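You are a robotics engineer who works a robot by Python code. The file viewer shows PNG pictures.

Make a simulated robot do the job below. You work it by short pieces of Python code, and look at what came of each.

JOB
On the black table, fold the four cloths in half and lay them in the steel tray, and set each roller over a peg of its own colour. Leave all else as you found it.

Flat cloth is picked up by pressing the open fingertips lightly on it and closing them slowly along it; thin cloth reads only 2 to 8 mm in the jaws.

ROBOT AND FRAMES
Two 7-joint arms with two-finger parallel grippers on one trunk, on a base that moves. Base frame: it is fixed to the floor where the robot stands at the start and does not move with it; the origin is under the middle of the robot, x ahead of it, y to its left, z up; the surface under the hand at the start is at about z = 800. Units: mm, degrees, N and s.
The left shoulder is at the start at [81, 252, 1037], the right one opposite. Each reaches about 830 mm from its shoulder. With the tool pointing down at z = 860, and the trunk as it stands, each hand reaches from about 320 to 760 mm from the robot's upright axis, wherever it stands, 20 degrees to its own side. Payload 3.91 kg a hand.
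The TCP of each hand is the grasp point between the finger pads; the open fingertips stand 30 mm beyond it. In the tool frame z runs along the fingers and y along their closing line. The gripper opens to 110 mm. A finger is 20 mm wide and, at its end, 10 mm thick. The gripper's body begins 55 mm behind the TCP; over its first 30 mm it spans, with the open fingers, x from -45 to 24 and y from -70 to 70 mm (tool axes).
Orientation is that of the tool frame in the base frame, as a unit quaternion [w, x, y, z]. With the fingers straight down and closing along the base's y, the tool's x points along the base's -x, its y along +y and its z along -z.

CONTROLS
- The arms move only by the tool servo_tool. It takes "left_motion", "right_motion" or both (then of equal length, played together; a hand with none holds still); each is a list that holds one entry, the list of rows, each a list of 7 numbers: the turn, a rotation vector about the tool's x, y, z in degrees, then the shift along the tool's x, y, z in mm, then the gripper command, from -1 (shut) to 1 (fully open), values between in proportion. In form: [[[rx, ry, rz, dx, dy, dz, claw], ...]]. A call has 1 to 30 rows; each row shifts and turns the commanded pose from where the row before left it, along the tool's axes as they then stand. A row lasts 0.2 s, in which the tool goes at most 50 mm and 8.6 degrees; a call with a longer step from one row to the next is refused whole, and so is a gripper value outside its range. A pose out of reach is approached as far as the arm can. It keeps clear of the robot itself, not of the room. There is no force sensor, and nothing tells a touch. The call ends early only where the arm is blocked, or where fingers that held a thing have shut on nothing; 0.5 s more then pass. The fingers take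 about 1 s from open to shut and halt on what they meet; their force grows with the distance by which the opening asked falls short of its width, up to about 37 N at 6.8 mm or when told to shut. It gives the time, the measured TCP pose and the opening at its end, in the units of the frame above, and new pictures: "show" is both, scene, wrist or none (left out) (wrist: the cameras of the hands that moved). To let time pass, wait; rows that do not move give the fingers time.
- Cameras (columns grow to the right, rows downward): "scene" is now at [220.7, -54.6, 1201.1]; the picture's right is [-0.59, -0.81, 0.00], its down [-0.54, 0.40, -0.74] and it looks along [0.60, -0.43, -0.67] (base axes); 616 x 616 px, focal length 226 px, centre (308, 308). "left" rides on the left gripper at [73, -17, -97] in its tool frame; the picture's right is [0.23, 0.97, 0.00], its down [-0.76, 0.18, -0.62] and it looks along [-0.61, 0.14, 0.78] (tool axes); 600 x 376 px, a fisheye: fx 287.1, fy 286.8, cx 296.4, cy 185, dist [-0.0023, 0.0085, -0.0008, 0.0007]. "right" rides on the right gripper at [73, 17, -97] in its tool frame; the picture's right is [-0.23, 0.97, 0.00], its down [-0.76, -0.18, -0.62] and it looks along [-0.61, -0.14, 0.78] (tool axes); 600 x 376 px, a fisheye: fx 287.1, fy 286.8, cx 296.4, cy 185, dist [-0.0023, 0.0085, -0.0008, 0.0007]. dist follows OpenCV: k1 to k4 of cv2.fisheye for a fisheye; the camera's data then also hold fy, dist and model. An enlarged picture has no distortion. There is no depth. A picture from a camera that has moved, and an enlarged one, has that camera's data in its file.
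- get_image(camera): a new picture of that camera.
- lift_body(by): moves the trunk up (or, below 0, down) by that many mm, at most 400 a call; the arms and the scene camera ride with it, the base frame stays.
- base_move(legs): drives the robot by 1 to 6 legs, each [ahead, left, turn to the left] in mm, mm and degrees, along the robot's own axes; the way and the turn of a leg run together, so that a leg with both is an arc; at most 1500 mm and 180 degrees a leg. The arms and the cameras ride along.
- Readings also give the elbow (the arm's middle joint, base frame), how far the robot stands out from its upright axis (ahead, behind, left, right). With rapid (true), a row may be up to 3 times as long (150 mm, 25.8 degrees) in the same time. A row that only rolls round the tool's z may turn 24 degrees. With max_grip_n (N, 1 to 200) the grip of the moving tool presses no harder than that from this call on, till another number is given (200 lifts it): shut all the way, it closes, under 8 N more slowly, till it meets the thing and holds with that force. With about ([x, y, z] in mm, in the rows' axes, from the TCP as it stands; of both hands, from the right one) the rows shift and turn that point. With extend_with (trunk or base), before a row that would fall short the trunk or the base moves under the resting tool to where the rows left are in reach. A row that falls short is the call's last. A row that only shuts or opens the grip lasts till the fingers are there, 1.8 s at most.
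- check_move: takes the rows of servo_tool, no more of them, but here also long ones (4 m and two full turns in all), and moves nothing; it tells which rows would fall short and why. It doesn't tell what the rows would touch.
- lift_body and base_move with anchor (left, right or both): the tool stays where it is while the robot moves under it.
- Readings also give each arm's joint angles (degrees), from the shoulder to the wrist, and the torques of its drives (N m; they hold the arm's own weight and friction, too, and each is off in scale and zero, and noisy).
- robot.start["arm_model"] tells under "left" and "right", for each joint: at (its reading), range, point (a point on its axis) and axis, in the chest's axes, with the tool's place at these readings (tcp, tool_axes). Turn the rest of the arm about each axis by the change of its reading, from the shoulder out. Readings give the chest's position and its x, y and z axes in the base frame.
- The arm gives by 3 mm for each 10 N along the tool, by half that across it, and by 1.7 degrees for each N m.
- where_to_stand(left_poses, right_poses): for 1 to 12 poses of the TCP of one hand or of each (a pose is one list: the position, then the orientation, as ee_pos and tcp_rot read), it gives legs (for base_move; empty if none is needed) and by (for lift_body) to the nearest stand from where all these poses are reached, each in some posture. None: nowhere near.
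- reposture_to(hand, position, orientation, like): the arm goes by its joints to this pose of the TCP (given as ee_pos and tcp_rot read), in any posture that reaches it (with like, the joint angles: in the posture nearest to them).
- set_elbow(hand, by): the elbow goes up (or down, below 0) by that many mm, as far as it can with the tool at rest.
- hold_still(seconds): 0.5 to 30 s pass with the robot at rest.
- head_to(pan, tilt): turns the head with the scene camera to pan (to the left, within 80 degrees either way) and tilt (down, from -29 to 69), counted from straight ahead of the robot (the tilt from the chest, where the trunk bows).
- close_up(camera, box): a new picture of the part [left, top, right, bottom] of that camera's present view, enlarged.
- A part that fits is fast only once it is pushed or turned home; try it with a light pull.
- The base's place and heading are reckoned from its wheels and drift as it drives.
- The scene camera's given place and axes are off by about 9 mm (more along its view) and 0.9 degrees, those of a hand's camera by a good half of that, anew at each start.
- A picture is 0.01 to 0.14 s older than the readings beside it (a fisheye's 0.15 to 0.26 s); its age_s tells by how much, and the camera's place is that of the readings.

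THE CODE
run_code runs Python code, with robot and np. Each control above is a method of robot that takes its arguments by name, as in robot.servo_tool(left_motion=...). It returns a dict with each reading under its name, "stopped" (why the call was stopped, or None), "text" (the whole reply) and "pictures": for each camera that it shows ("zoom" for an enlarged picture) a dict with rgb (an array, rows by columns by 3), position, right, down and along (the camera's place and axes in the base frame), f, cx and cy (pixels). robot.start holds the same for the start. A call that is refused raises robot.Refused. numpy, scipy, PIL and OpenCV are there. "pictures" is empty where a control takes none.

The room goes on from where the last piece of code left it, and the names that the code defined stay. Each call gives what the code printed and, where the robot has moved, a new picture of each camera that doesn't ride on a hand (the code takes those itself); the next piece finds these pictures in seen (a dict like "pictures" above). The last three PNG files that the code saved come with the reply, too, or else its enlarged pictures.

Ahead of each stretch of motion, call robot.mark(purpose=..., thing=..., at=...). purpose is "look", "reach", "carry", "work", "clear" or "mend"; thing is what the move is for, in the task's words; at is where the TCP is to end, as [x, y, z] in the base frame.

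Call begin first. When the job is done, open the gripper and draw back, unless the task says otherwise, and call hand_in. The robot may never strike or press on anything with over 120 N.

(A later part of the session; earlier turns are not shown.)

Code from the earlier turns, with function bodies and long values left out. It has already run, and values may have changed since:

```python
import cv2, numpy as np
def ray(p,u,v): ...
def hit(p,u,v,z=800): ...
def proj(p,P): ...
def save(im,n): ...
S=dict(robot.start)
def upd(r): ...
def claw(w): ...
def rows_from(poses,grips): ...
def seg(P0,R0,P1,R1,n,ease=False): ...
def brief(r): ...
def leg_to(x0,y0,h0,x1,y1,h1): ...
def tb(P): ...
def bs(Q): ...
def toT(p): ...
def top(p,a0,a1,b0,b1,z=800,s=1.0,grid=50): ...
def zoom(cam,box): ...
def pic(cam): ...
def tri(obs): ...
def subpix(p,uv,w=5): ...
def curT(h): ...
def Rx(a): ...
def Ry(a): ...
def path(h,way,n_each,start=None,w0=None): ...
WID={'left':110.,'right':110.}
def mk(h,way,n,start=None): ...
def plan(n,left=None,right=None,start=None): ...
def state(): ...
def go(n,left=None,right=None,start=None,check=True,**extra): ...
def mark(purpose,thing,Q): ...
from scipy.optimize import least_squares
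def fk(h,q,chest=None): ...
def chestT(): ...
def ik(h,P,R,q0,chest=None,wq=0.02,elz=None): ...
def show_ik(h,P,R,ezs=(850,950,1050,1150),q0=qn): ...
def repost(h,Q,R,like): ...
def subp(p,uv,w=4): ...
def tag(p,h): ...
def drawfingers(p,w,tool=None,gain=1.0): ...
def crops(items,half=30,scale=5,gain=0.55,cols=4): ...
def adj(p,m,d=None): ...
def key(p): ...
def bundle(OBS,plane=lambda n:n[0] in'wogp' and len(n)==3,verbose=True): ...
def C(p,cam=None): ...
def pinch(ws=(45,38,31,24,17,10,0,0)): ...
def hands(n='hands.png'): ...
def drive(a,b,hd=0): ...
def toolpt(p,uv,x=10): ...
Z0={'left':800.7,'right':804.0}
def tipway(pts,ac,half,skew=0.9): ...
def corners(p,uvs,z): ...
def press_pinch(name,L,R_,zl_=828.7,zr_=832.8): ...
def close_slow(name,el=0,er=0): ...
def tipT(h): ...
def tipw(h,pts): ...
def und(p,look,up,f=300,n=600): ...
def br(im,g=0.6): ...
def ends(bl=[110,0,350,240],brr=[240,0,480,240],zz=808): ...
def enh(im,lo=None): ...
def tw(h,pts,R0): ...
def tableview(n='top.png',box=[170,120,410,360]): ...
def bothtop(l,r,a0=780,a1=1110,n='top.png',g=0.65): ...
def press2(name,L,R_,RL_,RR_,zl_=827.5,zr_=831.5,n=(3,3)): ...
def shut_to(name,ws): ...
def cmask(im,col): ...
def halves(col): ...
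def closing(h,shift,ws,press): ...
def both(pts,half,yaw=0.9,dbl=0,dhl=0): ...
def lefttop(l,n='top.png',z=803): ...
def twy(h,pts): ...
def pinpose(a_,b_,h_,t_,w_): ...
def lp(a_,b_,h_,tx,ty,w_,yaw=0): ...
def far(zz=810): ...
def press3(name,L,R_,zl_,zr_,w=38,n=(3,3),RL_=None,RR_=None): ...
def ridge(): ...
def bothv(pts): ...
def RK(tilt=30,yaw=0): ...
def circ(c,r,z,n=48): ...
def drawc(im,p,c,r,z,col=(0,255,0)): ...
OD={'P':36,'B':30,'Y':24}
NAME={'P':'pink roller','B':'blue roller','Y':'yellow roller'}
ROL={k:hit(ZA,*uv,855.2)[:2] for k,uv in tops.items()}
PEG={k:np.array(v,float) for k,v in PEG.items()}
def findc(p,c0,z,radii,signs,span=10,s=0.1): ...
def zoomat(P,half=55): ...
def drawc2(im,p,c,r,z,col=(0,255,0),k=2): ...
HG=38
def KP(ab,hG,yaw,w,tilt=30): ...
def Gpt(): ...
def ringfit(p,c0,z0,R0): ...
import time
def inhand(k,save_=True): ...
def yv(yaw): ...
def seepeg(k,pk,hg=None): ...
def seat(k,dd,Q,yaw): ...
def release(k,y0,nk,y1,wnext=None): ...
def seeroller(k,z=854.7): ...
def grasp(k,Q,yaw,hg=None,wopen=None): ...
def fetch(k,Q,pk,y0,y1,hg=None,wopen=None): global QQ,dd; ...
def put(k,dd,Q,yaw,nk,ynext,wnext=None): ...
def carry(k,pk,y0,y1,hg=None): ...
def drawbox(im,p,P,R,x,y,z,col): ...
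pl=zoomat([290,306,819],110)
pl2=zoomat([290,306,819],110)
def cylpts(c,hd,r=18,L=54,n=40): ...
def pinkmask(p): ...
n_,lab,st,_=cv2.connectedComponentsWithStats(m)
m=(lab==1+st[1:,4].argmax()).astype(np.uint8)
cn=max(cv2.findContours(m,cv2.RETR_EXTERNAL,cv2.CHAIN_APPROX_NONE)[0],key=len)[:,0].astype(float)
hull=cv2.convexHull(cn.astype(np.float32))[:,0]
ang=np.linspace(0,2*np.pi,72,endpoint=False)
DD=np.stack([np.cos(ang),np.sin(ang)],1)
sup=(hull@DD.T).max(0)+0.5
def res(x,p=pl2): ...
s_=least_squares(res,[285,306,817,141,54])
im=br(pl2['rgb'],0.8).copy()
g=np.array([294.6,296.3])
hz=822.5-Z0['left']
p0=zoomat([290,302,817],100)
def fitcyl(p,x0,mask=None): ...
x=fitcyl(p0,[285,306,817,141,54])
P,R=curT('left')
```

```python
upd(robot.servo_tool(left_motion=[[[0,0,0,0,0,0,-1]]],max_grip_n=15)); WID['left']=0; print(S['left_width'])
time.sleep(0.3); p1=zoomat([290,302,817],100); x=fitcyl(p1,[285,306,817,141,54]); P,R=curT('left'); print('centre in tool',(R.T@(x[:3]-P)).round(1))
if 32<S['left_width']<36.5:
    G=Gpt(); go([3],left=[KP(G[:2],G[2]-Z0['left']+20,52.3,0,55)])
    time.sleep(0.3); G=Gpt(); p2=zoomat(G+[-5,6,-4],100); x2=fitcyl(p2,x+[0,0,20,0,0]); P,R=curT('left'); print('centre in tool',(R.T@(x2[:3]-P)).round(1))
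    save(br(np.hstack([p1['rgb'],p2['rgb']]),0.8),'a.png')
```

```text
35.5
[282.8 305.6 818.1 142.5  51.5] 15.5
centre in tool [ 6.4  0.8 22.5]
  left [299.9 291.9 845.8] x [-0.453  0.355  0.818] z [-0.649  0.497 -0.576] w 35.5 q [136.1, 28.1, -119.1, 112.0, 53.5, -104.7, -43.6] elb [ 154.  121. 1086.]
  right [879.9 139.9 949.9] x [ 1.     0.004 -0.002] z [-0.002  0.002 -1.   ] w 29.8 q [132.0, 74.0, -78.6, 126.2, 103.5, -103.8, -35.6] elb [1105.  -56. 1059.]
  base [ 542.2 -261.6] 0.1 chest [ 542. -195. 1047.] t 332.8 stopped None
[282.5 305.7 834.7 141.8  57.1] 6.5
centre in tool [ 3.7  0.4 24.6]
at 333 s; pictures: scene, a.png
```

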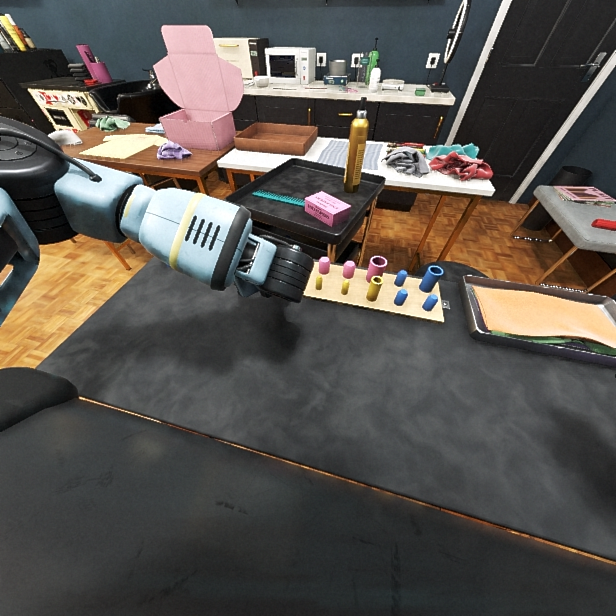

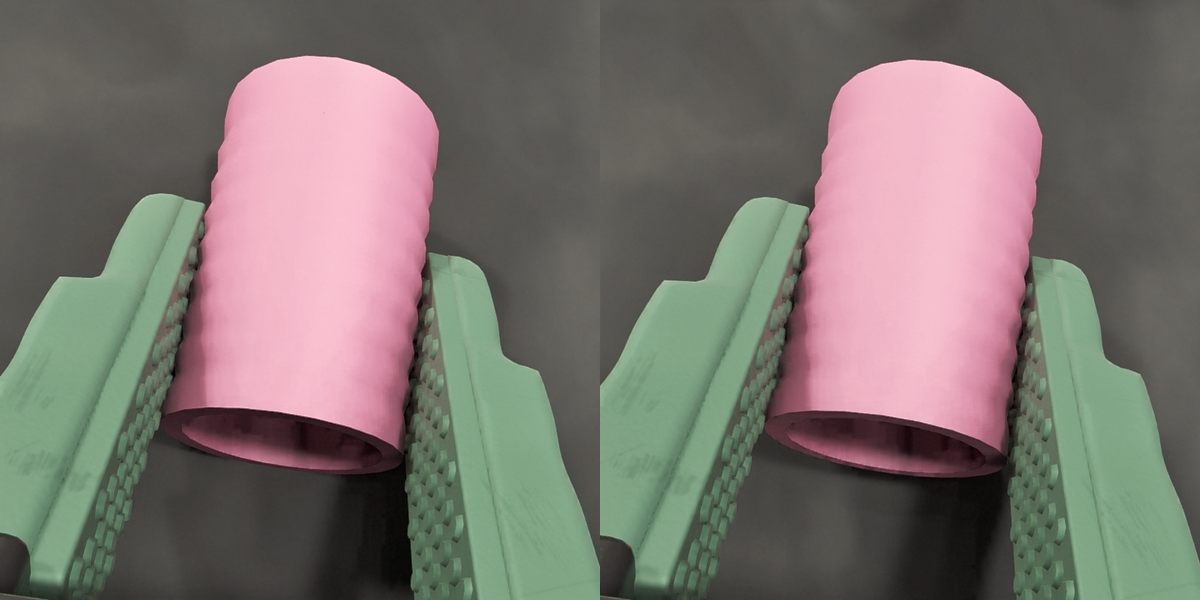

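```python
def cyl3(c,u,r=17.8,L=54,n=48):
    u=np.array(u,float); u/=np.linalg.norm(u); e1=np.cross(u,[0.3,0.9,0.2]); e1/=np.linalg.norm(e1); e2=np.cross(u,e1); t=np.linspace(0,2*np.pi,n)
    ring=r*(np.outer(np.cos(t),e1)+np.outer(np.sin(t),e2)); return [np.array(c)+s*L/2*u+ring for s in(-1,1)]
P,R=curT('left')
im=p2['rgb'].astype(int); m=(((im[...,0]-im[...,1])>14)&((im[...,2]-im[...,1])>4)).astype(np.uint8); m=cv2.morphologyEx(m,cv2.MORPH_OPEN,np.ones((5,5),np.uint8))
n_,lab,st,_=cv2.connectedComponentsWithStats(m); m=(lab==1+st[1:,4].argmax()).astype(np.uint8)
hull=cv2.convexHull(np.argwhere(m)[:,::-1].astype(np.float32))[:,0]; sup=(hull@DD.T).max(0)+0.5
toparc=np.array([(200,412.5),(240,411),(280,414),(320,420),(360,432),(390,446)])  # near-end top edge, read off the picture
def model(x):
    c=P+R@np.array([x[0],x[1],x[2]]); th=np.radians(x[3]); u=R@np.array([np.sin(th),np.radians(x[4]),np.cos(th)]); return c,u
def rs(x):
    c,u=model(x); a_,b_=cyl3(c,u,L=x[5],n=200); ua=proj(p2,a_)
    e=(proj(p2,np.vstack([a_,b_]))@DD.T).max(0)-sup
    return np.concatenate([e,[(x[5]-54.5)*3]])
s_=least_squares(rs,[3,1.9,24,35,0,54],loss='soft_l1'); print(s_.x.round(1),np.abs(s_.fun).max().round(1))
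o=br(p2['rgb'],0.7).copy(); c_,u_=model(s_.x)
for rg in cyl3(c_,u_,L=s_.x[5]): cv2.polylines(o,[np.round(proj(p2,rg)*16).astype(np.int32)],False,(0,255,0),1,cv2.LINE_AA,4)
save(np.hstack([o,np.dstack([m*255]*3)]),'a.png'); print(c_.round(1),u_.round(3)); XIN=s_.x
```

```text
[ 3.1  0.9 25.9 39.4 -0.5 56.9] 11.6
[282.2 306.6 833.4] [-0.795  0.603  0.074]
at 333 s; pictures: a.png
```

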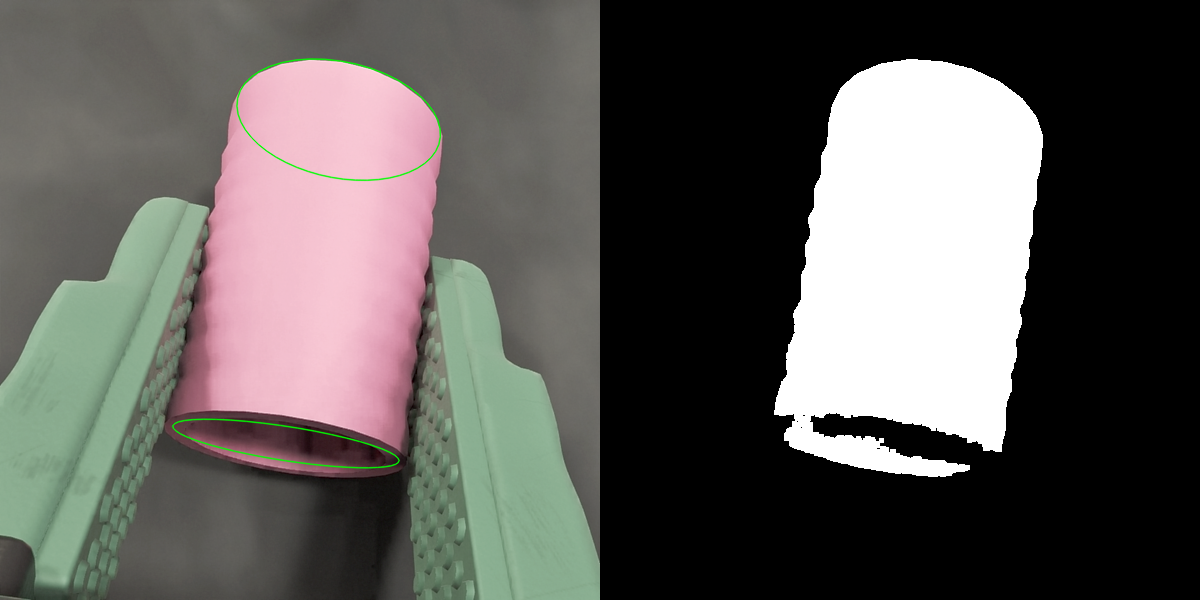

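```python
nearp=np.array([(165,425),(185,413),(230,411),(290,416),(350,430),(390,446),(407,461),(385,473),(350,477),(300,474),(250,465),(200,449),(175,436)],float)
cn=max(cv2.findContours(m,cv2.RETR_EXTERNAL,cv2.CHAIN_APPROX_NONE)[0],key=len)[:,0].astype(float); farp=cn[(cn[:,1]<112)|((cn[:,0]>400)&(cn[:,1]<135))][::8]
def dist(pts,cv): return np.linalg.norm(pts[:,None]-cv[None],axis=2).min(1)
def rs(x):
    c,u=model(x); a_,b_=cyl3(c,u,r=17.9,L=x[5],n=900)
    return np.concatenate([dist(nearp,proj(p2,a_))*2,dist(farp,proj(p2,b_))])
s_=least_squares(rs,[3,1.9,24,35,0,54],diff_step=None,x_scale=1,jac='3-point'); print(s_.x.round(1),np.abs(s_.fun).max().round(1))
o=br(p2['rgb'],0.7).copy(); c_,u_=model(s_.x)
for rg in cyl3(c_,u_,r=17.9,L=s_.x[5]): cv2.polylines(o,[np.round(proj(p2,rg)*16).astype(np.int32)],False,(0,255,0),1,cv2.LINE_AA,4)
save(o,'a.png'); print(c_.round(1),u_.round(3)); XIN=s_.x
```

```text
[ 5.2  0.7 21.2 35.  -0.3 54.9] 3.5
[284.3 304.8 837.9] [-0.794  0.607 -0.002]
at 333 s; pictures: a.png
```

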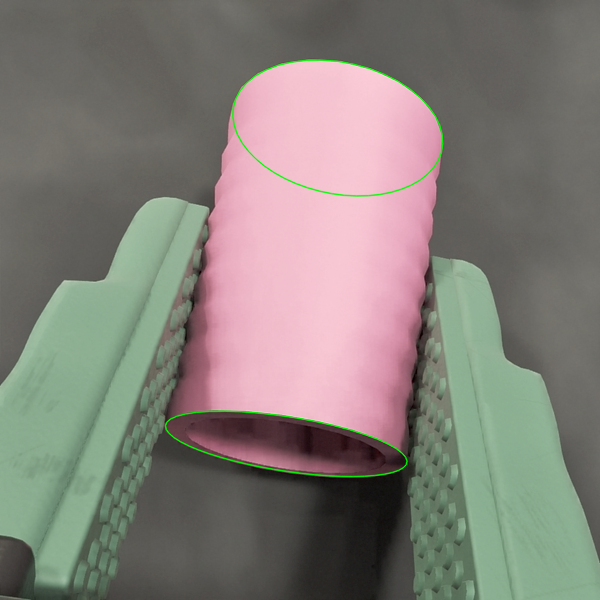

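```python
BT=np.array([20.9,0.6,43.6])
def BP(B,yaw=88,tilt=-35,w=0):
    R=RK(tilt,yaw); return (np.array(B,float)-R@BT,R,w)
mark('mend','pink roller',BP((*PEG['p1'],813))[0])
go([2,5,6,3],left=[KP((299,299),80,54,0,46),KP((345,325),125,65,0,10),KP((420,368),120,82,0,-27),BP((*PEG['p1'],861))])
time.sleep(0.3); f=C(tag(pic('left'),'left')); P,R=curT('left'); B=P+R@BT; print('bottom',B.round(1),'axis',(R@[np.sin(np.radians(35)),0,np.cos(np.radians(35))]).round(3))
pz=zoomat(B+[0,0,0],130); zs=tag(zoom('scene',[280,220,390,330]),'scene')
save(np.hstack([br(pz['rgb'],0.8),br(zs['rgb'],0.8)[:600,:600]]),'a.png'); save(f['rgb'],'b.png')
```

```text
left [441.2 378.4 909.8] x [-0.819  0.029 -0.573] z [ 0.573 -0.013 -0.819] w 35.5 q [122.2, 27.6, -81.3, 68.2, 113.4, -75.1, -54.1] elb [ 160.  127. 1031.]
  right [879.9 139.9 949.9] x [ 1.     0.004 -0.002] z [-0.002  0.002 -1.   ] w 29.8 q [132.1, 74.0, -78.6, 126.2, 103.5, -103.9, -35.6] elb [1105.  -56. 1058.]
  base [ 542.2 -261.6] 0.1 chest [ 542. -195. 1046.] t 336.5 stopped None
bottom [449.1 379.  862.1] axis [-0.     0.006 -1.   ]
at 336 s; pictures: scene, a.png, b.png
```

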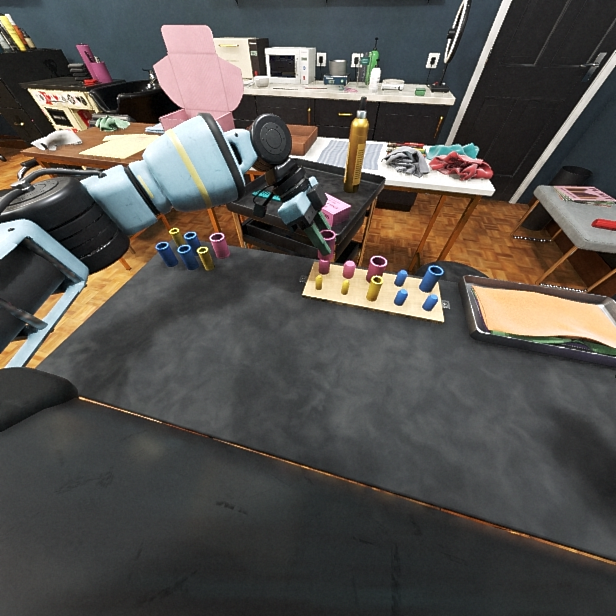

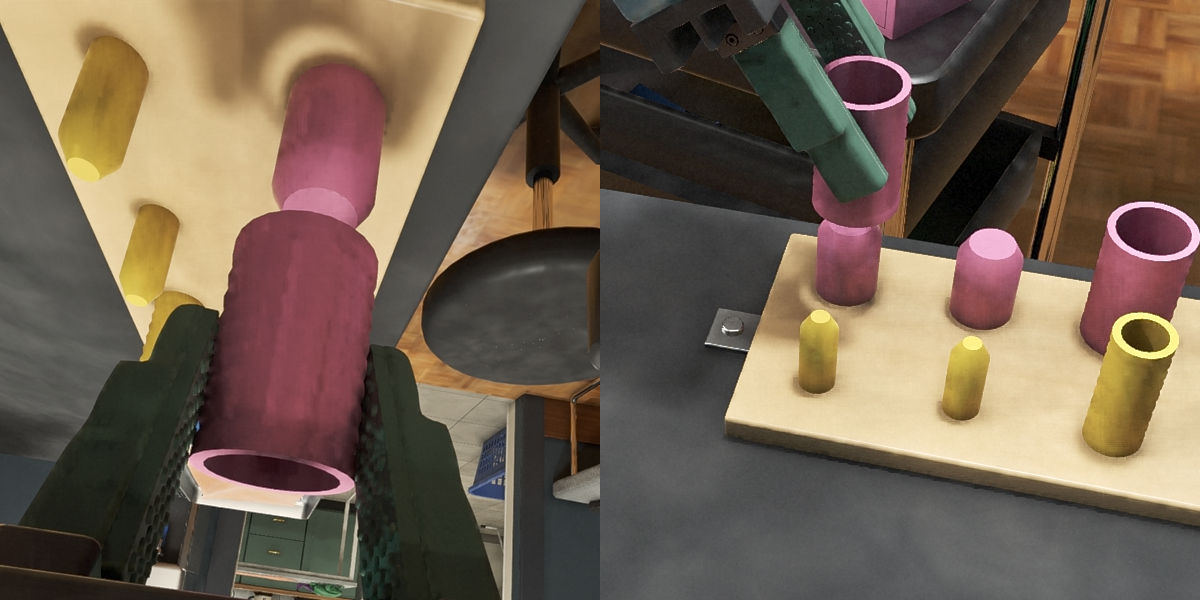

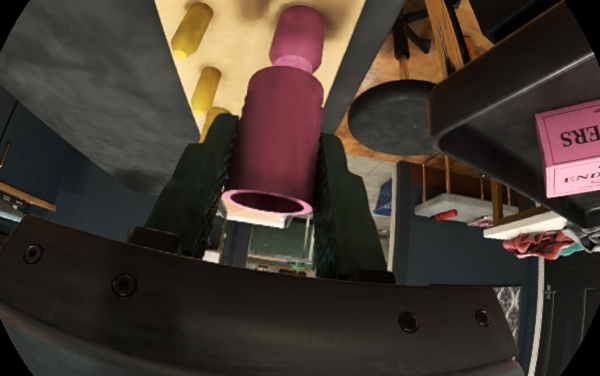

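```python
ZS=C(zs)
def vplane(p,uv):
    d=ray(p,*uv); n_=np.array([-d[1],d[0]]); n_/=np.linalg.norm(n_); return n_,n_@p['position'][:2]
def vaxis(h1,h2,s1,s2):
    A=[];b_=[]
    for p,u1,u2 in((pz,h1,h2),(ZS,s1,s2)):
        d=[ray(p,*u)[:2]/np.linalg.norm(ray(p,*u)[:2]) for u in(u1,u2)]; d=d[0]+d[1]; n_=np.array([-d[1],d[0]]); n_/=np.linalg.norm(n_); A.append(n_); b_.append(n_@p['position'][:2])
    return np.linalg.solve(A,b_)
pg=vaxis((273,185),(377.5,198),(217.5,245),(280.5,248)); rb=vaxis((235,245),(377,262),(213,200),(296,203)); rt=vaxis((189,462),(355,488),(224,78),(311,82))
print('peg',pg.round(1),'roller bottom',rb.round(1),'top',rt.round(1))
print('top ring z',tri([(pz,(272,473)),(ZS,(267,80))]),'y1',tri([(pz,(83,169)),(ZS,(221,317))]),'y2',tri([(pz,(138,300)),(ZS,(373,343))]))
o1=br(pz['rgb'],0.7).copy(); o2=br(ZS['rgb'],0.7).copy()
for o,p in((o1,pz),(o2,ZS)):
    drawc(o,p,pg,13.5,813);drawc(o,p,pg,13.5,840);drawc(o,p,pg,9.7,847);drawc(o,p,rb,18,862,(255,255,0));drawc(o,p,rt,18,917,(255,255,0))
save(np.hstack([o1,o2[:600,:600]]),'a.png')
```

```text
peg [452.  380.7] roller bottom [453.1 378.4] top [454.2 378.8]
top ring z (array([453.7096704 , 379.07256945, 915.70988288]), [1.1, 1.1]) y1 (array([452.8334417 , 320.86835922, 846.80698534]), [0.6, 0.6]) y2 (array([513.17415628, 323.21376804, 846.40835732]), [0.4, 0.4])
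at 336 s; pictures: a.png
```

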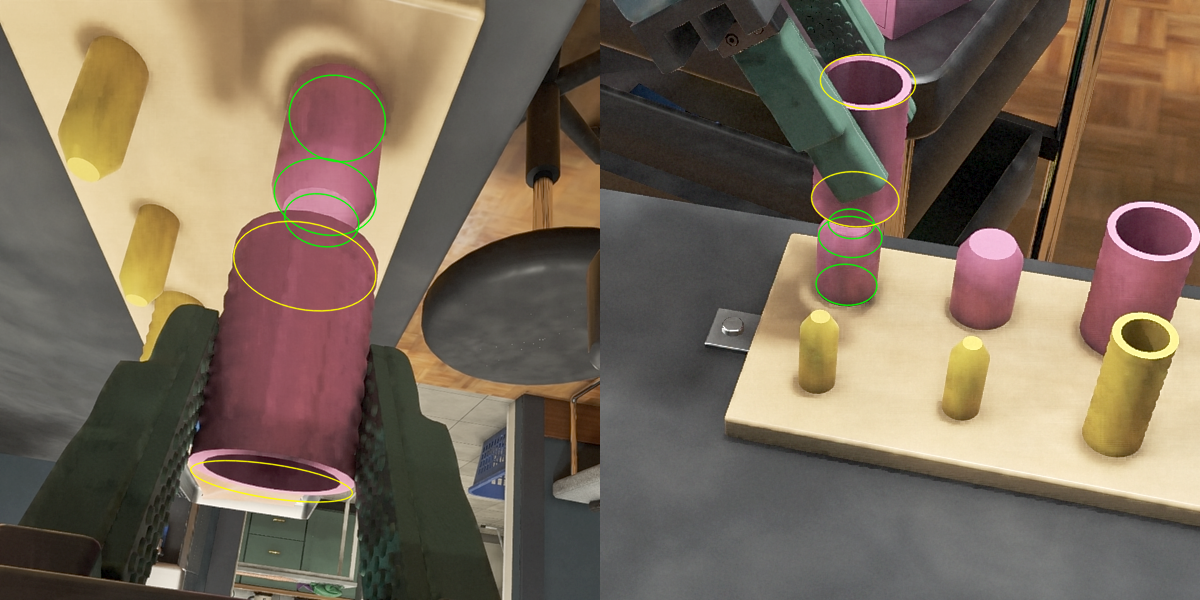

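```python
P,R=curT('left'); sh=np.array([-1.3,2.2,0])
go([2,3,1],left=[(P+sh+[0,0,-10],R,0),(P+sh+[0,0,-45],R,0),(P+sh+[0,0,-48],R,0)])
print((curT('left')[0]-P).round(1)); time.sleep(0.3); P,R=curT('left'); pz=zoomat(P+R@BT,130); zs=tag(zoom('scene',[280,220,390,330]),'scene')
save(np.hstack([br(pz['rgb'],0.8),br(zs['rgb'],0.8)[:600,:600]]),'a.png')
```

```text
left [440.3 380.9 861.3] x [-0.821  0.031 -0.57 ] z [ 0.57  -0.015 -0.822] w 35.5 q [118.1, 27.4, -82.9, 67.4, 112.1, -71.5, -57.0] elb [ 161.  127. 1009.]
  right [879.8 140.  949.9] x [ 1.     0.004 -0.002] z [-0.002  0.002 -1.   ] w 29.8 q [132.0, 74.0, -78.7, 126.3, 103.5, -103.8, -35.6] elb [1105.  -56. 1059.]
  base [ 542.2 -261.6] 0.1 chest [ 542. -195. 1047.] t 338.0 stopped None
[ -0.8   2.5 -48.5]
at 338 s; pictures: scene, a.png
```

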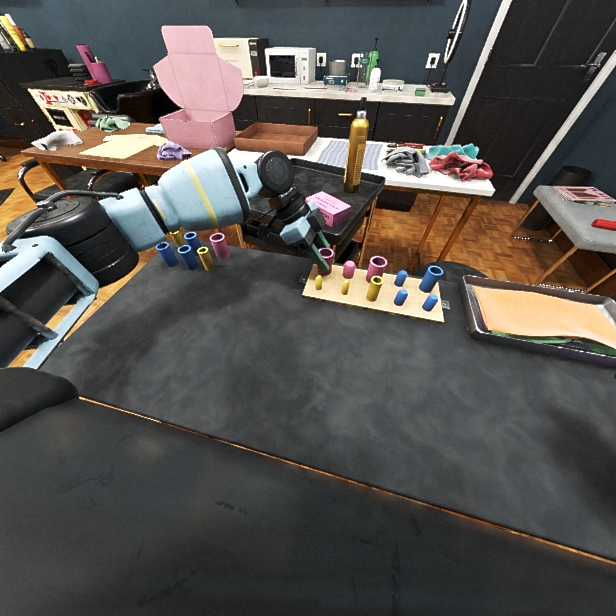

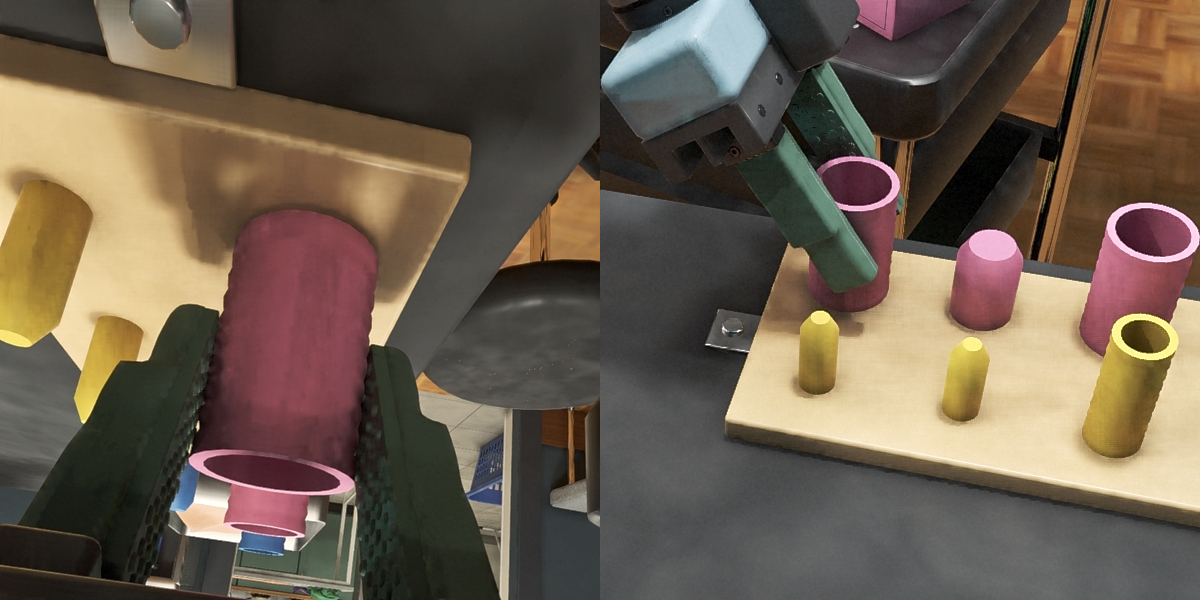

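```python
G=Gpt(); c=G[:2]; h0=G[2]-Z0['left']
mark('clear','pink roller',KP(c,h0+50,88,0,-35)[0])
upd(robot.servo_tool(left_motion=[[[0,0,0,0,0,0,claw(45)]]])); WID['left']=45; print(S['left_width'])
ROL['Y2']=np.array([160.0,327.0])
mark('reach','yellow roller',KP(ROL['Y2'],HG,78,0)[0])
go([2,1,7,2],left=[KP(c+[-6,0],h0+42,88,45,-35),KP(c+[-30,-4],h0+60,87,45,-29),KP((200,334),108,80,34,21),KP(ROL['Y2'],92,78,34)])
Q=seeroller('Y2')
```

```text
45.4
  left [163.3 326.3 898.5] x [-0.852  0.18   0.491] z [-0.479  0.106 -0.871] w 35.5 q [138.3, 46.4, -106.3, 91.9, 74.5, -99.2, -59.7] elb [  67.   62. 1091.]
  right [880.  139.9 949.8] x [ 1.     0.004 -0.002] z [-0.002  0.002 -1.   ] w 29.8 q [132.0, 74.1, -78.7, 126.3, 103.4, -103.8, -35.6] elb [1105.  -56. 1059.]
  base [ 542.2 -261.6] 0.1 chest [ 542. -195. 1047.] t 341.4 stopped None
Y2 seen [157.8 326.6 853.2] guess [160. 327.] score 1.12 G [159.5 327.1 891.5]
at 341 s; pictures: scene, a.png
```

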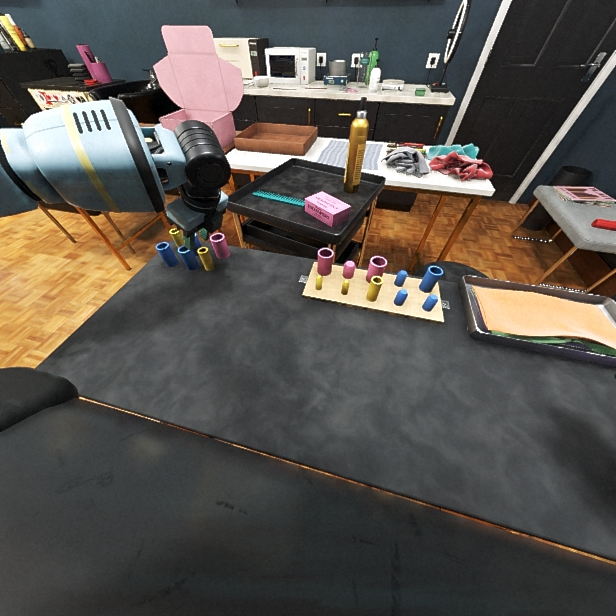

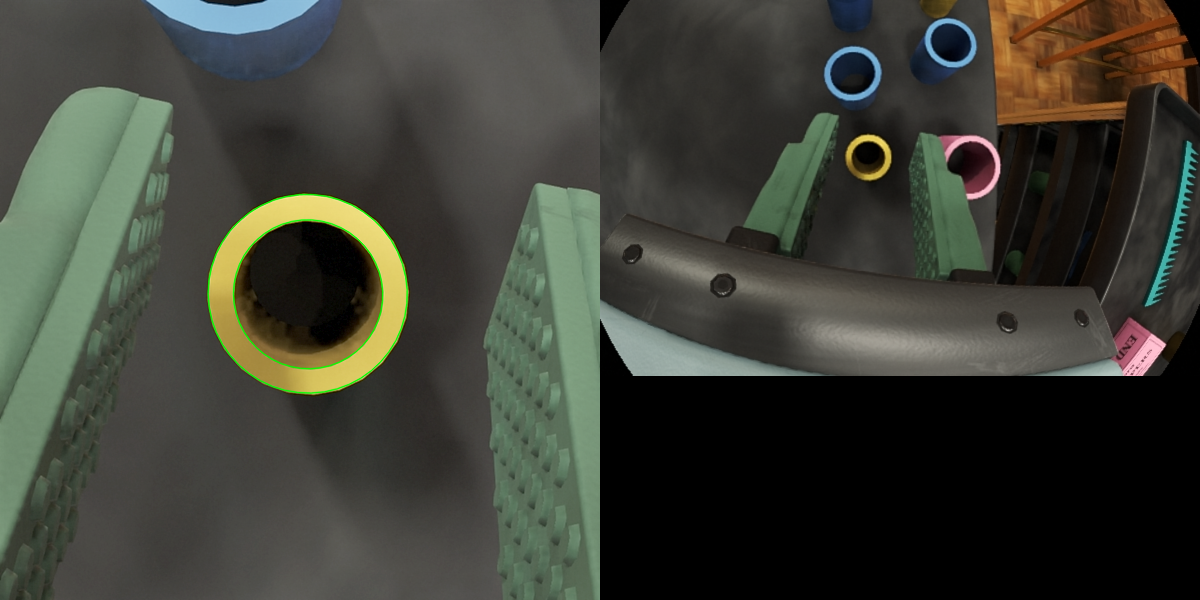

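```python
fetch('Y2',Q,'y2',78,5,hg=HG-1,wopen=32)
```

```text
left [161.2 324.4 844.8] x [-0.843  0.182  0.507] z [-0.497  0.1   -0.862] w 32.3 q [134.1, 45.9, -109.7, 92.2, 71.5, -94.6, -56.5] elb [  69.   67. 1071.]
  right [879.8 139.9 950. ] x [ 1.     0.004 -0.003] z [-0.003  0.004 -1.   ] w 29.8 q [132.0, 74.0, -78.6, 126.2, 103.5, -103.8, -35.6] elb [1105.  -56. 1059.]
  base [ 542.2 -261.6] 0.1 chest [ 542. -195. 1047.] t 342.8 stopped None
grip 23.4 None G [157.5 325.4 837.9] ring [159.1 325.4 854.5] in tool [ 7.   0.3 -7.1]
at 344 s; pictures: scene, a.png
```

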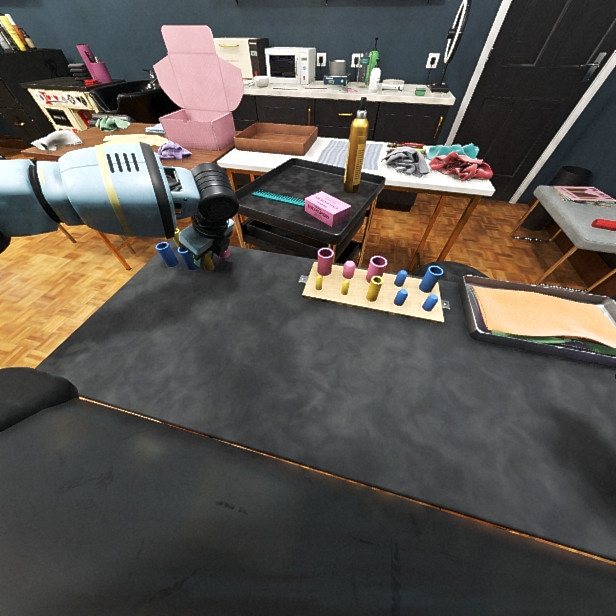

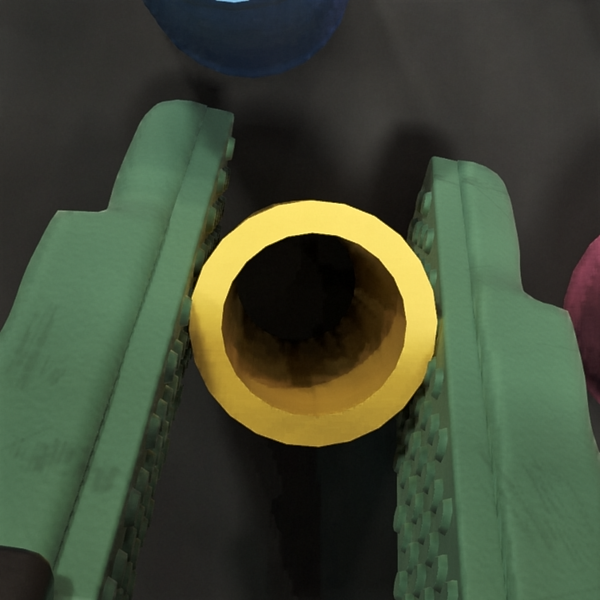

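```python
r=carry('Y2','y2',78,5,HG-1)
if r and not r['stopped']: dd,QQ=seepeg('Y2','y2')
```

```text
left [510.3 315.6 902.8] x [-0.076  0.861  0.504] z [-0.043  0.502 -0.864] w 23.0 q [136.4, 16.3, -99.5, 98.9, 70.6, -81.1, -90.1] elb [ 222.  140. 1102.]
  right [879.9 139.9 949.9] x [ 1.     0.004 -0.002] z [-0.002  0.002 -1.   ] w 29.8 q [132.1, 74.0, -78.6, 126.2, 103.5, -103.9, -35.6] elb [1105.  -56. 1058.]
  base [ 542.2 -261.6] 0.1 chest [ 542. -195. 1046.] t 347.7 stopped None
w 23.0 G [510.  319.6 895.9] roller [511.8 318.9 912.1] 0.98 in tool [ 7.4  1.7 -6.4] peg [510.  311.8] 0.12 guess [511.8 320.8] shift [-1.8 -7.1]
at 348 s; pictures: scene, a.png
```

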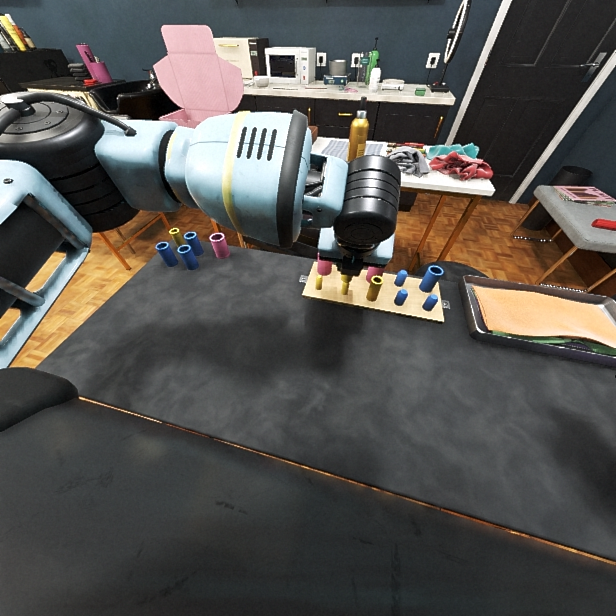

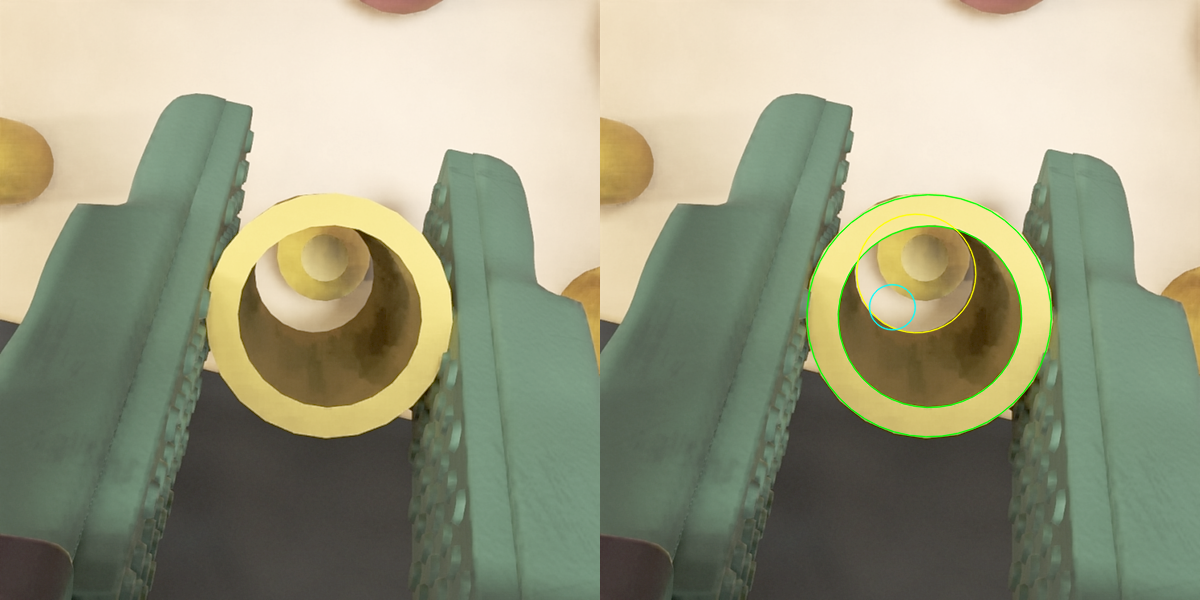

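```python
def seepeg(k,pk,hg=None,wait=0.3):
    global PP
    hg=hg or HG; time.sleep(wait)
    G=Gpt(); zt=G[2]+(54-hg); r=OD[k[0]]/2
    p=PP=zoomat([G[0],G[1],zt],80)
    Q,v=ringfit(p,G[:2],zt,r); c=Q[:2]; zt=Q[2]
    rf={'P':9.7,'B':6.7,'Y':3.7}[k[0]]
    q,v2,im2=findc(p,(c+PEG[pk])/2,847,[rf],[-1],span=3.5)
    o=br(p['rgb'],0.7).copy(); drawc(o,p,c,r,zt); drawc(o,p,c,r-3,zt); drawc(o,p,c,r-3,zt-54,(255,255,0)); drawc(o,p,q,rf,847,(0,255,255))
    save(np.hstack([p['rgb'],o]),'a.png'); P,R=curT('left')
    print('w',S['left_width'],'G',G.round(1),'roller',Q.round(1),round(v,2),'in tool',(R.T@(Q-P)).round(1),'peg',q.round(1),round(v2,2),'guess',PEG[pk],'shift',(q-c).round(1)); return q-c,Q
def grasp(k,Q,yaw,hg=None,wopen=None):
    hg=hg or HG; c=Q[:2]-1.3*yv(yaw); wopen=wopen or WID['left']
    mark('reach',NAME[k[0]],KP(c,hg,yaw,0)[0])
    if go([2,2,1],left=[KP(c,78,yaw,wopen),KP(c,hg+5,yaw,wopen),KP(c,hg,yaw,wopen)]) is None: return False
    upd(robot.servo_tool(left_motion=[[[0,0,0,0,0,0,-1]]],max_grip_n=15)); WID['left']=0
    time.sleep(0.1)
    G=Gpt(); p=zoomat([G[0],G[1],G[2]+54-hg],80); Q2,v=ringfit(p,G[:2],G[2]+54-hg,OD[k[0]]/2); P,R=curT('left'); it=R.T@(Q2-P)
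    print('grip',S['left_width'],S['stopped'],'G',G.round(1),'ring',Q2.round(1),'in tool',it.round(1))
    ok=OD[k[0]]-3.5<S['left_width']<OD[k[0]]+0.5 and abs(it[1]-1.3)<2.2 and np.linalg.norm(Q2[:2]-Q[:2])<4
    if not ok: save(p['rgb'],'a.png')
    return ok
dd,QQ=seepeg('Y2','y2',wait=0); print(hit(PP,324,258,847).round(1))
```

```text
w 23.0 G [510.  319.6 895.9] roller [511.8 318.9 912.1] 0.98 in tool [ 7.4  1.7 -6.4] peg [509.3 319.6] 0.1 guess [511.8 320.8] shift [-2.5  0.6]
[512.8 320.9 847. ]
at 348 s; pictures: a.png
```

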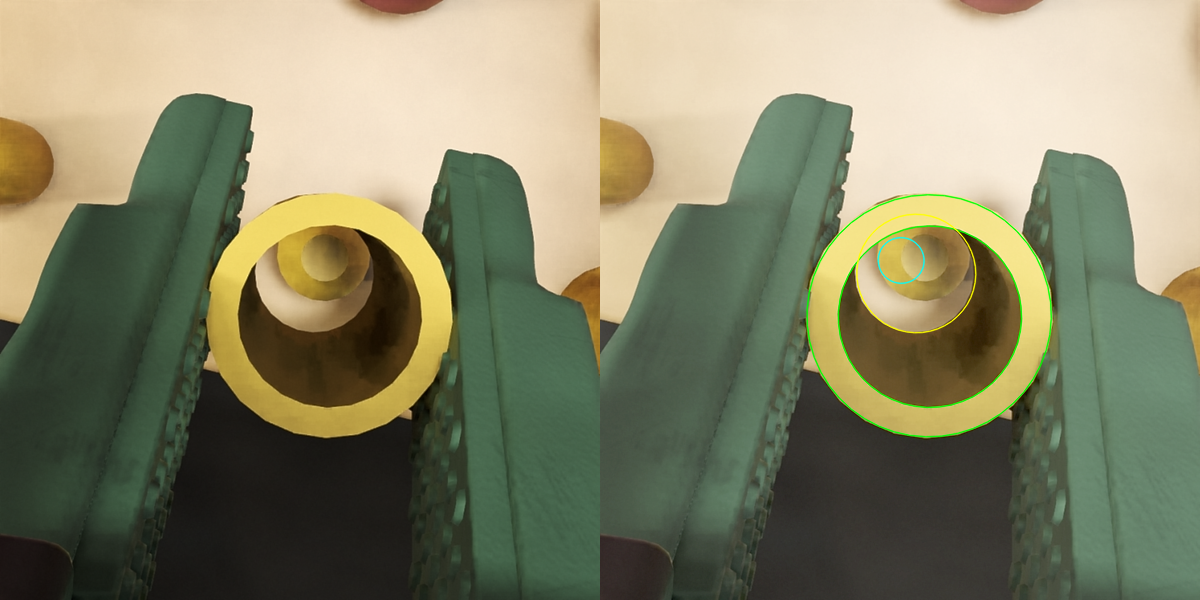

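```python
QG=Gpt()[2]; ROL['P1']=np.array([167.0,383.0])
Q=put('Y2',np.array([1.0,2.0]),QQ,5,'P1',20,47)
```

```text
left [511.4 318.4 857.8] x [-0.078  0.865  0.496] z [-0.041  0.495 -0.868] w 23.0 q [132.5, 15.5, -102.7, 98.0, 66.7, -77.8, -88.2] elb [ 227.  145. 1079.]
  right [879.9 139.9 949.9] x [ 1.     0.004 -0.002] z [-0.002  0.002 -1.   ] w 29.8 q [131.9, 74.0, -78.7, 126.3, 103.4, -103.8, -35.6] elb [1105.  -56. 1059.]
  base [ 542.2 -261.6] 0.1 chest [ 542. -195. 1047.] t 349.4 stopped None
aim [511.  321.6] 850.8 G [511.  322.4 850.9]
seated ring [512.9 321.8 867.2] 0.96
open 33.3
  left [167.5 378.4 899.8] x [-0.294  0.811  0.505] z [-0.168  0.477 -0.863] w 45.1 q [137.2, 54.9, -104.2, 94.7, 70.7, -71.0, -116.6] elb [  33.   29. 1080.]
  right [880.  139.9 949.7] x [ 1.     0.004 -0.002] z [-0.002  0.002 -1.   ] w 29.8 q [131.8, 74.1, -78.8, 126.3, 103.3, -103.7, -35.7] elb [1105.  -56. 1060.]
  base [ 542.2 -261.6] 0.1 chest [ 542. -195. 1048.] t 352.9 stopped None
P1 seen [168.1 384.2 855.5] guess [167. 383.] score 1.16 G [166.1 382.2 892.9]
at 353 s; pictures: scene, b.png, a.png
```

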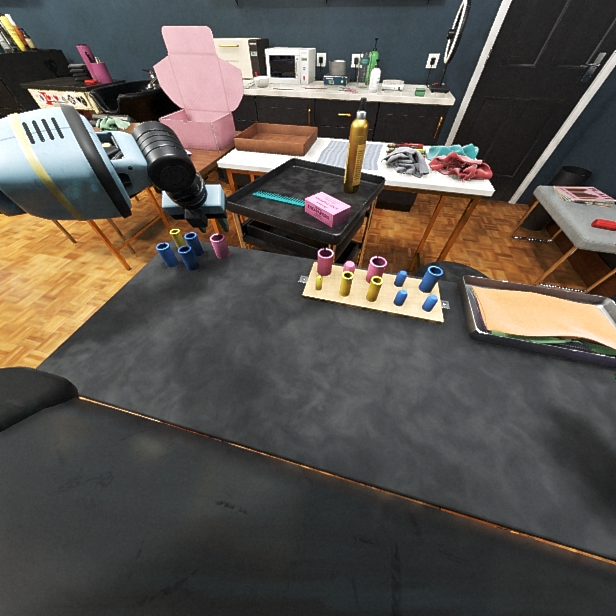

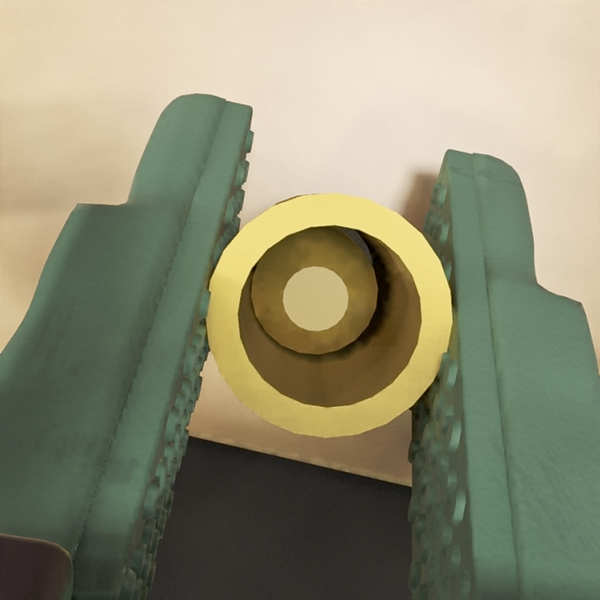

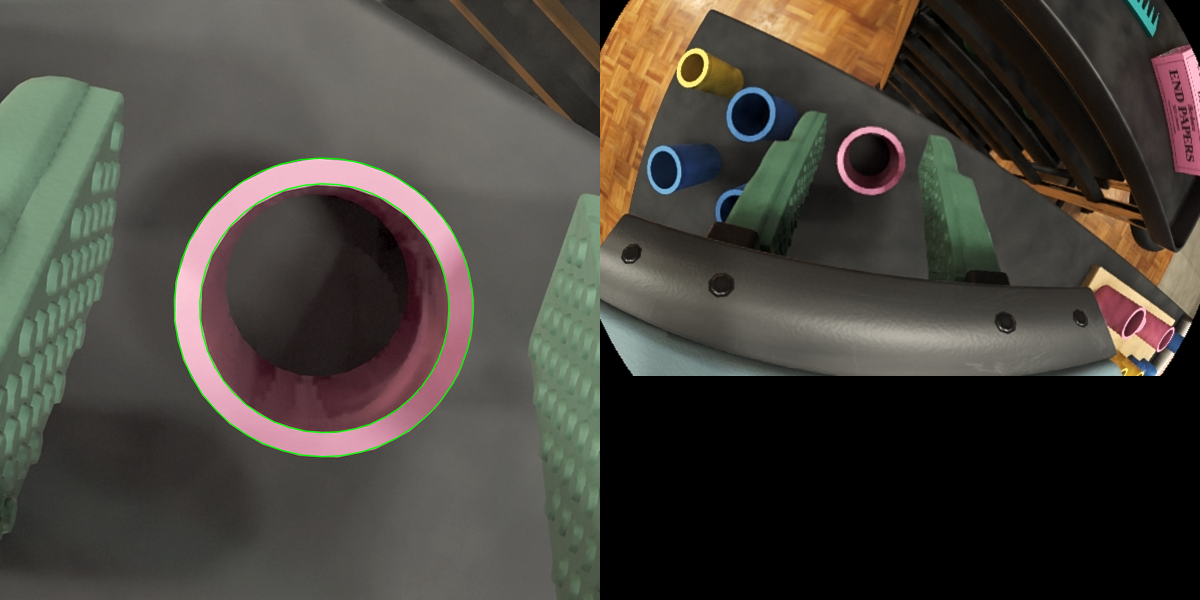

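```python
PEG['p2']=np.array([511.0,382.0]); fetch('P1',Q,'p2',20,2,wopen=47)
```

```text
left [168.5 379.7 845.3] x [-0.302  0.814  0.496] z [-0.171  0.466 -0.868] w 45.1 q [131.4, 54.2, -105.3, 94.0, 66.4, -66.7, -113.3] elb [  36.   35. 1058.]
  right [879.9 139.9 949.9] x [ 1.     0.004 -0.002] z [-0.002  0.002 -1.   ] w 29.8 q [131.8, 74.1, -78.8, 126.3, 103.3, -103.7, -35.7] elb [1105.  -56. 1060.]
  base [ 542.2 -261.6] 0.1 chest [ 542. -195. 1048.] t 354.4 stopped None
grip 34.2 None G [167.1 383.7 838.2] ring [168.4 384.4 855.2] in tool [ 8.6  1.5 -6.7]
  left [510.1 377.8 900.8] x [-0.03   0.867  0.497] z [-0.023  0.497 -0.868] w 34.2 q [134.7, 13.3, -100.2, 84.0, 72.4, -75.3, -103.7] elb [ 240.  145. 1094.]
  right [879.9 140.1 949.8] x [ 1.     0.004 -0.002] z [-0.002  0.002 -1.   ] w 29.8 q [131.9, 74.0, -78.7, 126.3, 103.4, -103.7, -35.6] elb [1105.  -56. 1059.]
  base [ 542.2 -261.6] 0.1 chest [ 542. -195. 1047.] t 359.1 stopped None
w 34.2 G [509.9 381.8 893.9] roller [511.8 382.3 910.6] 0.82 in tool [ 8.7  1.8 -6.4] peg [513.  381.6] 0.25 guess [511. 382.] shift [ 1.2 -0.6]
at 359 s; pictures: scene, a.png
```

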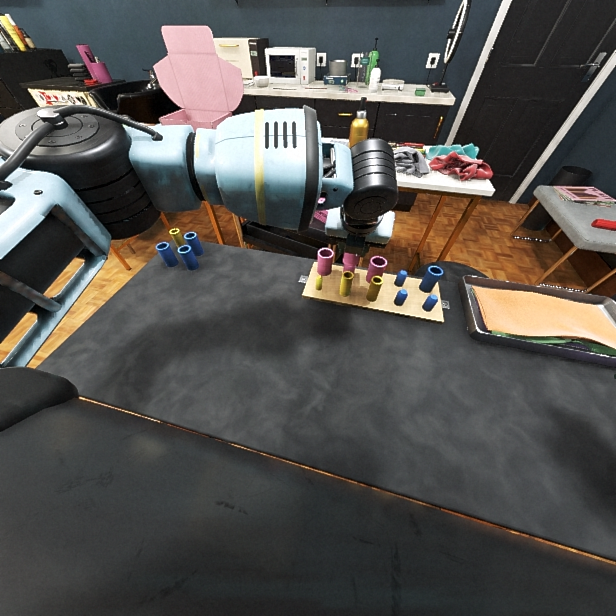

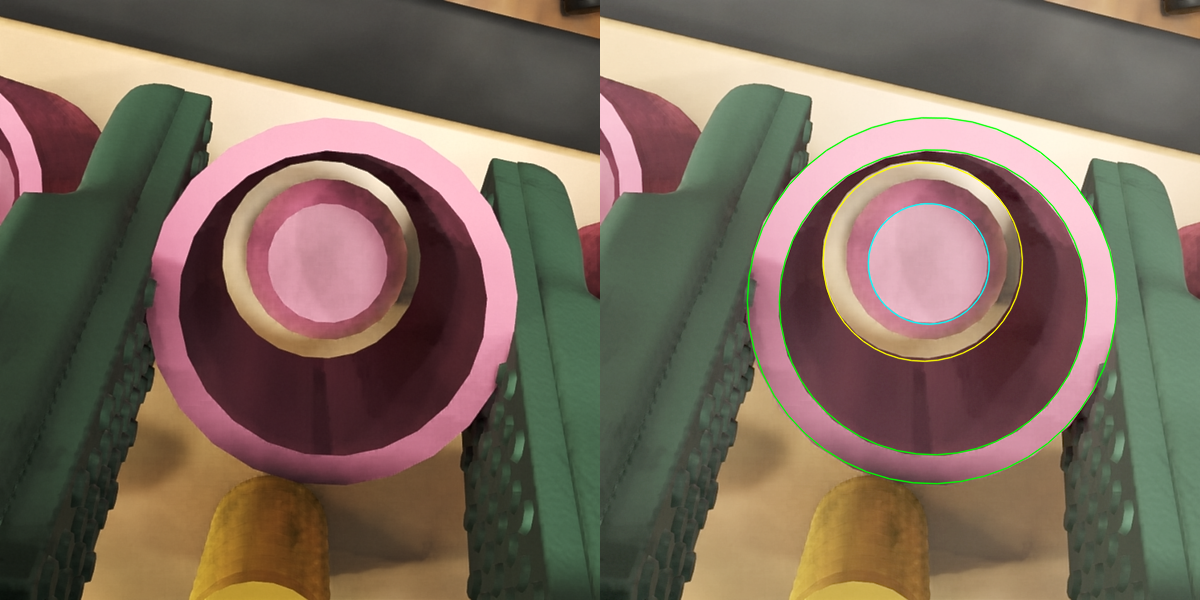

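```python
QG=Gpt()[2]; ROL['B3']=np.array([114.5,319.0])
Q=put('P1',dd,QQ,2,'B3',18,41)
```

```text
left [510.3 377.1 857.6] x [-0.026  0.867  0.497] z [-0.011  0.497 -0.868] w 34.2 q [130.6, 13.3, -101.9, 84.6, 68.1, -72.2, -101.7] elb [ 239.  148. 1070.]
  right [879.6 139.8 950. ] x [ 1.     0.004 -0.001] z [-0.001  0.004 -1.   ] w 29.8 q [131.9, 74.1, -78.7, 126.3, 103.4, -103.7, -35.6] elb [1105.  -56. 1059.]
  base [ 542.1 -261.7] 0.2 chest [ 542. -195. 1047.] t 360.5 stopped None
aim [511.1 381.1] 850.2 G [510.2 381.1 850.7]
seated ring [512.1 381.7 867.6] 0.84
open 45.1
  left [116.  313.4 899.4] x [-0.268  0.821  0.504] z [-0.154  0.48  -0.864] w 42.2 q [138.8, 69.6, -103.6, 107.2, 69.5, -72.0, -121.1] elb [ -13.  -42. 1066.]
  right [879.9 139.9 949.8] x [ 1.     0.004 -0.002] z [-0.002  0.002 -1.   ] w 29.8 q [131.4, 74.0, -78.0, 126.3, 103.4, -103.9, -35.6] elb [1105.  -56. 1058.]
  base [ 542.2 -261.6] 0.1 chest [ 542. -195. 1047.] t 364.3 stopped None
B3 seen [113.3 318.3 853.3] guess [114.5 319. ] score 1.14 G [114.8 317.3 892.5]
at 364 s; pictures: scene, b.png, a.png
```

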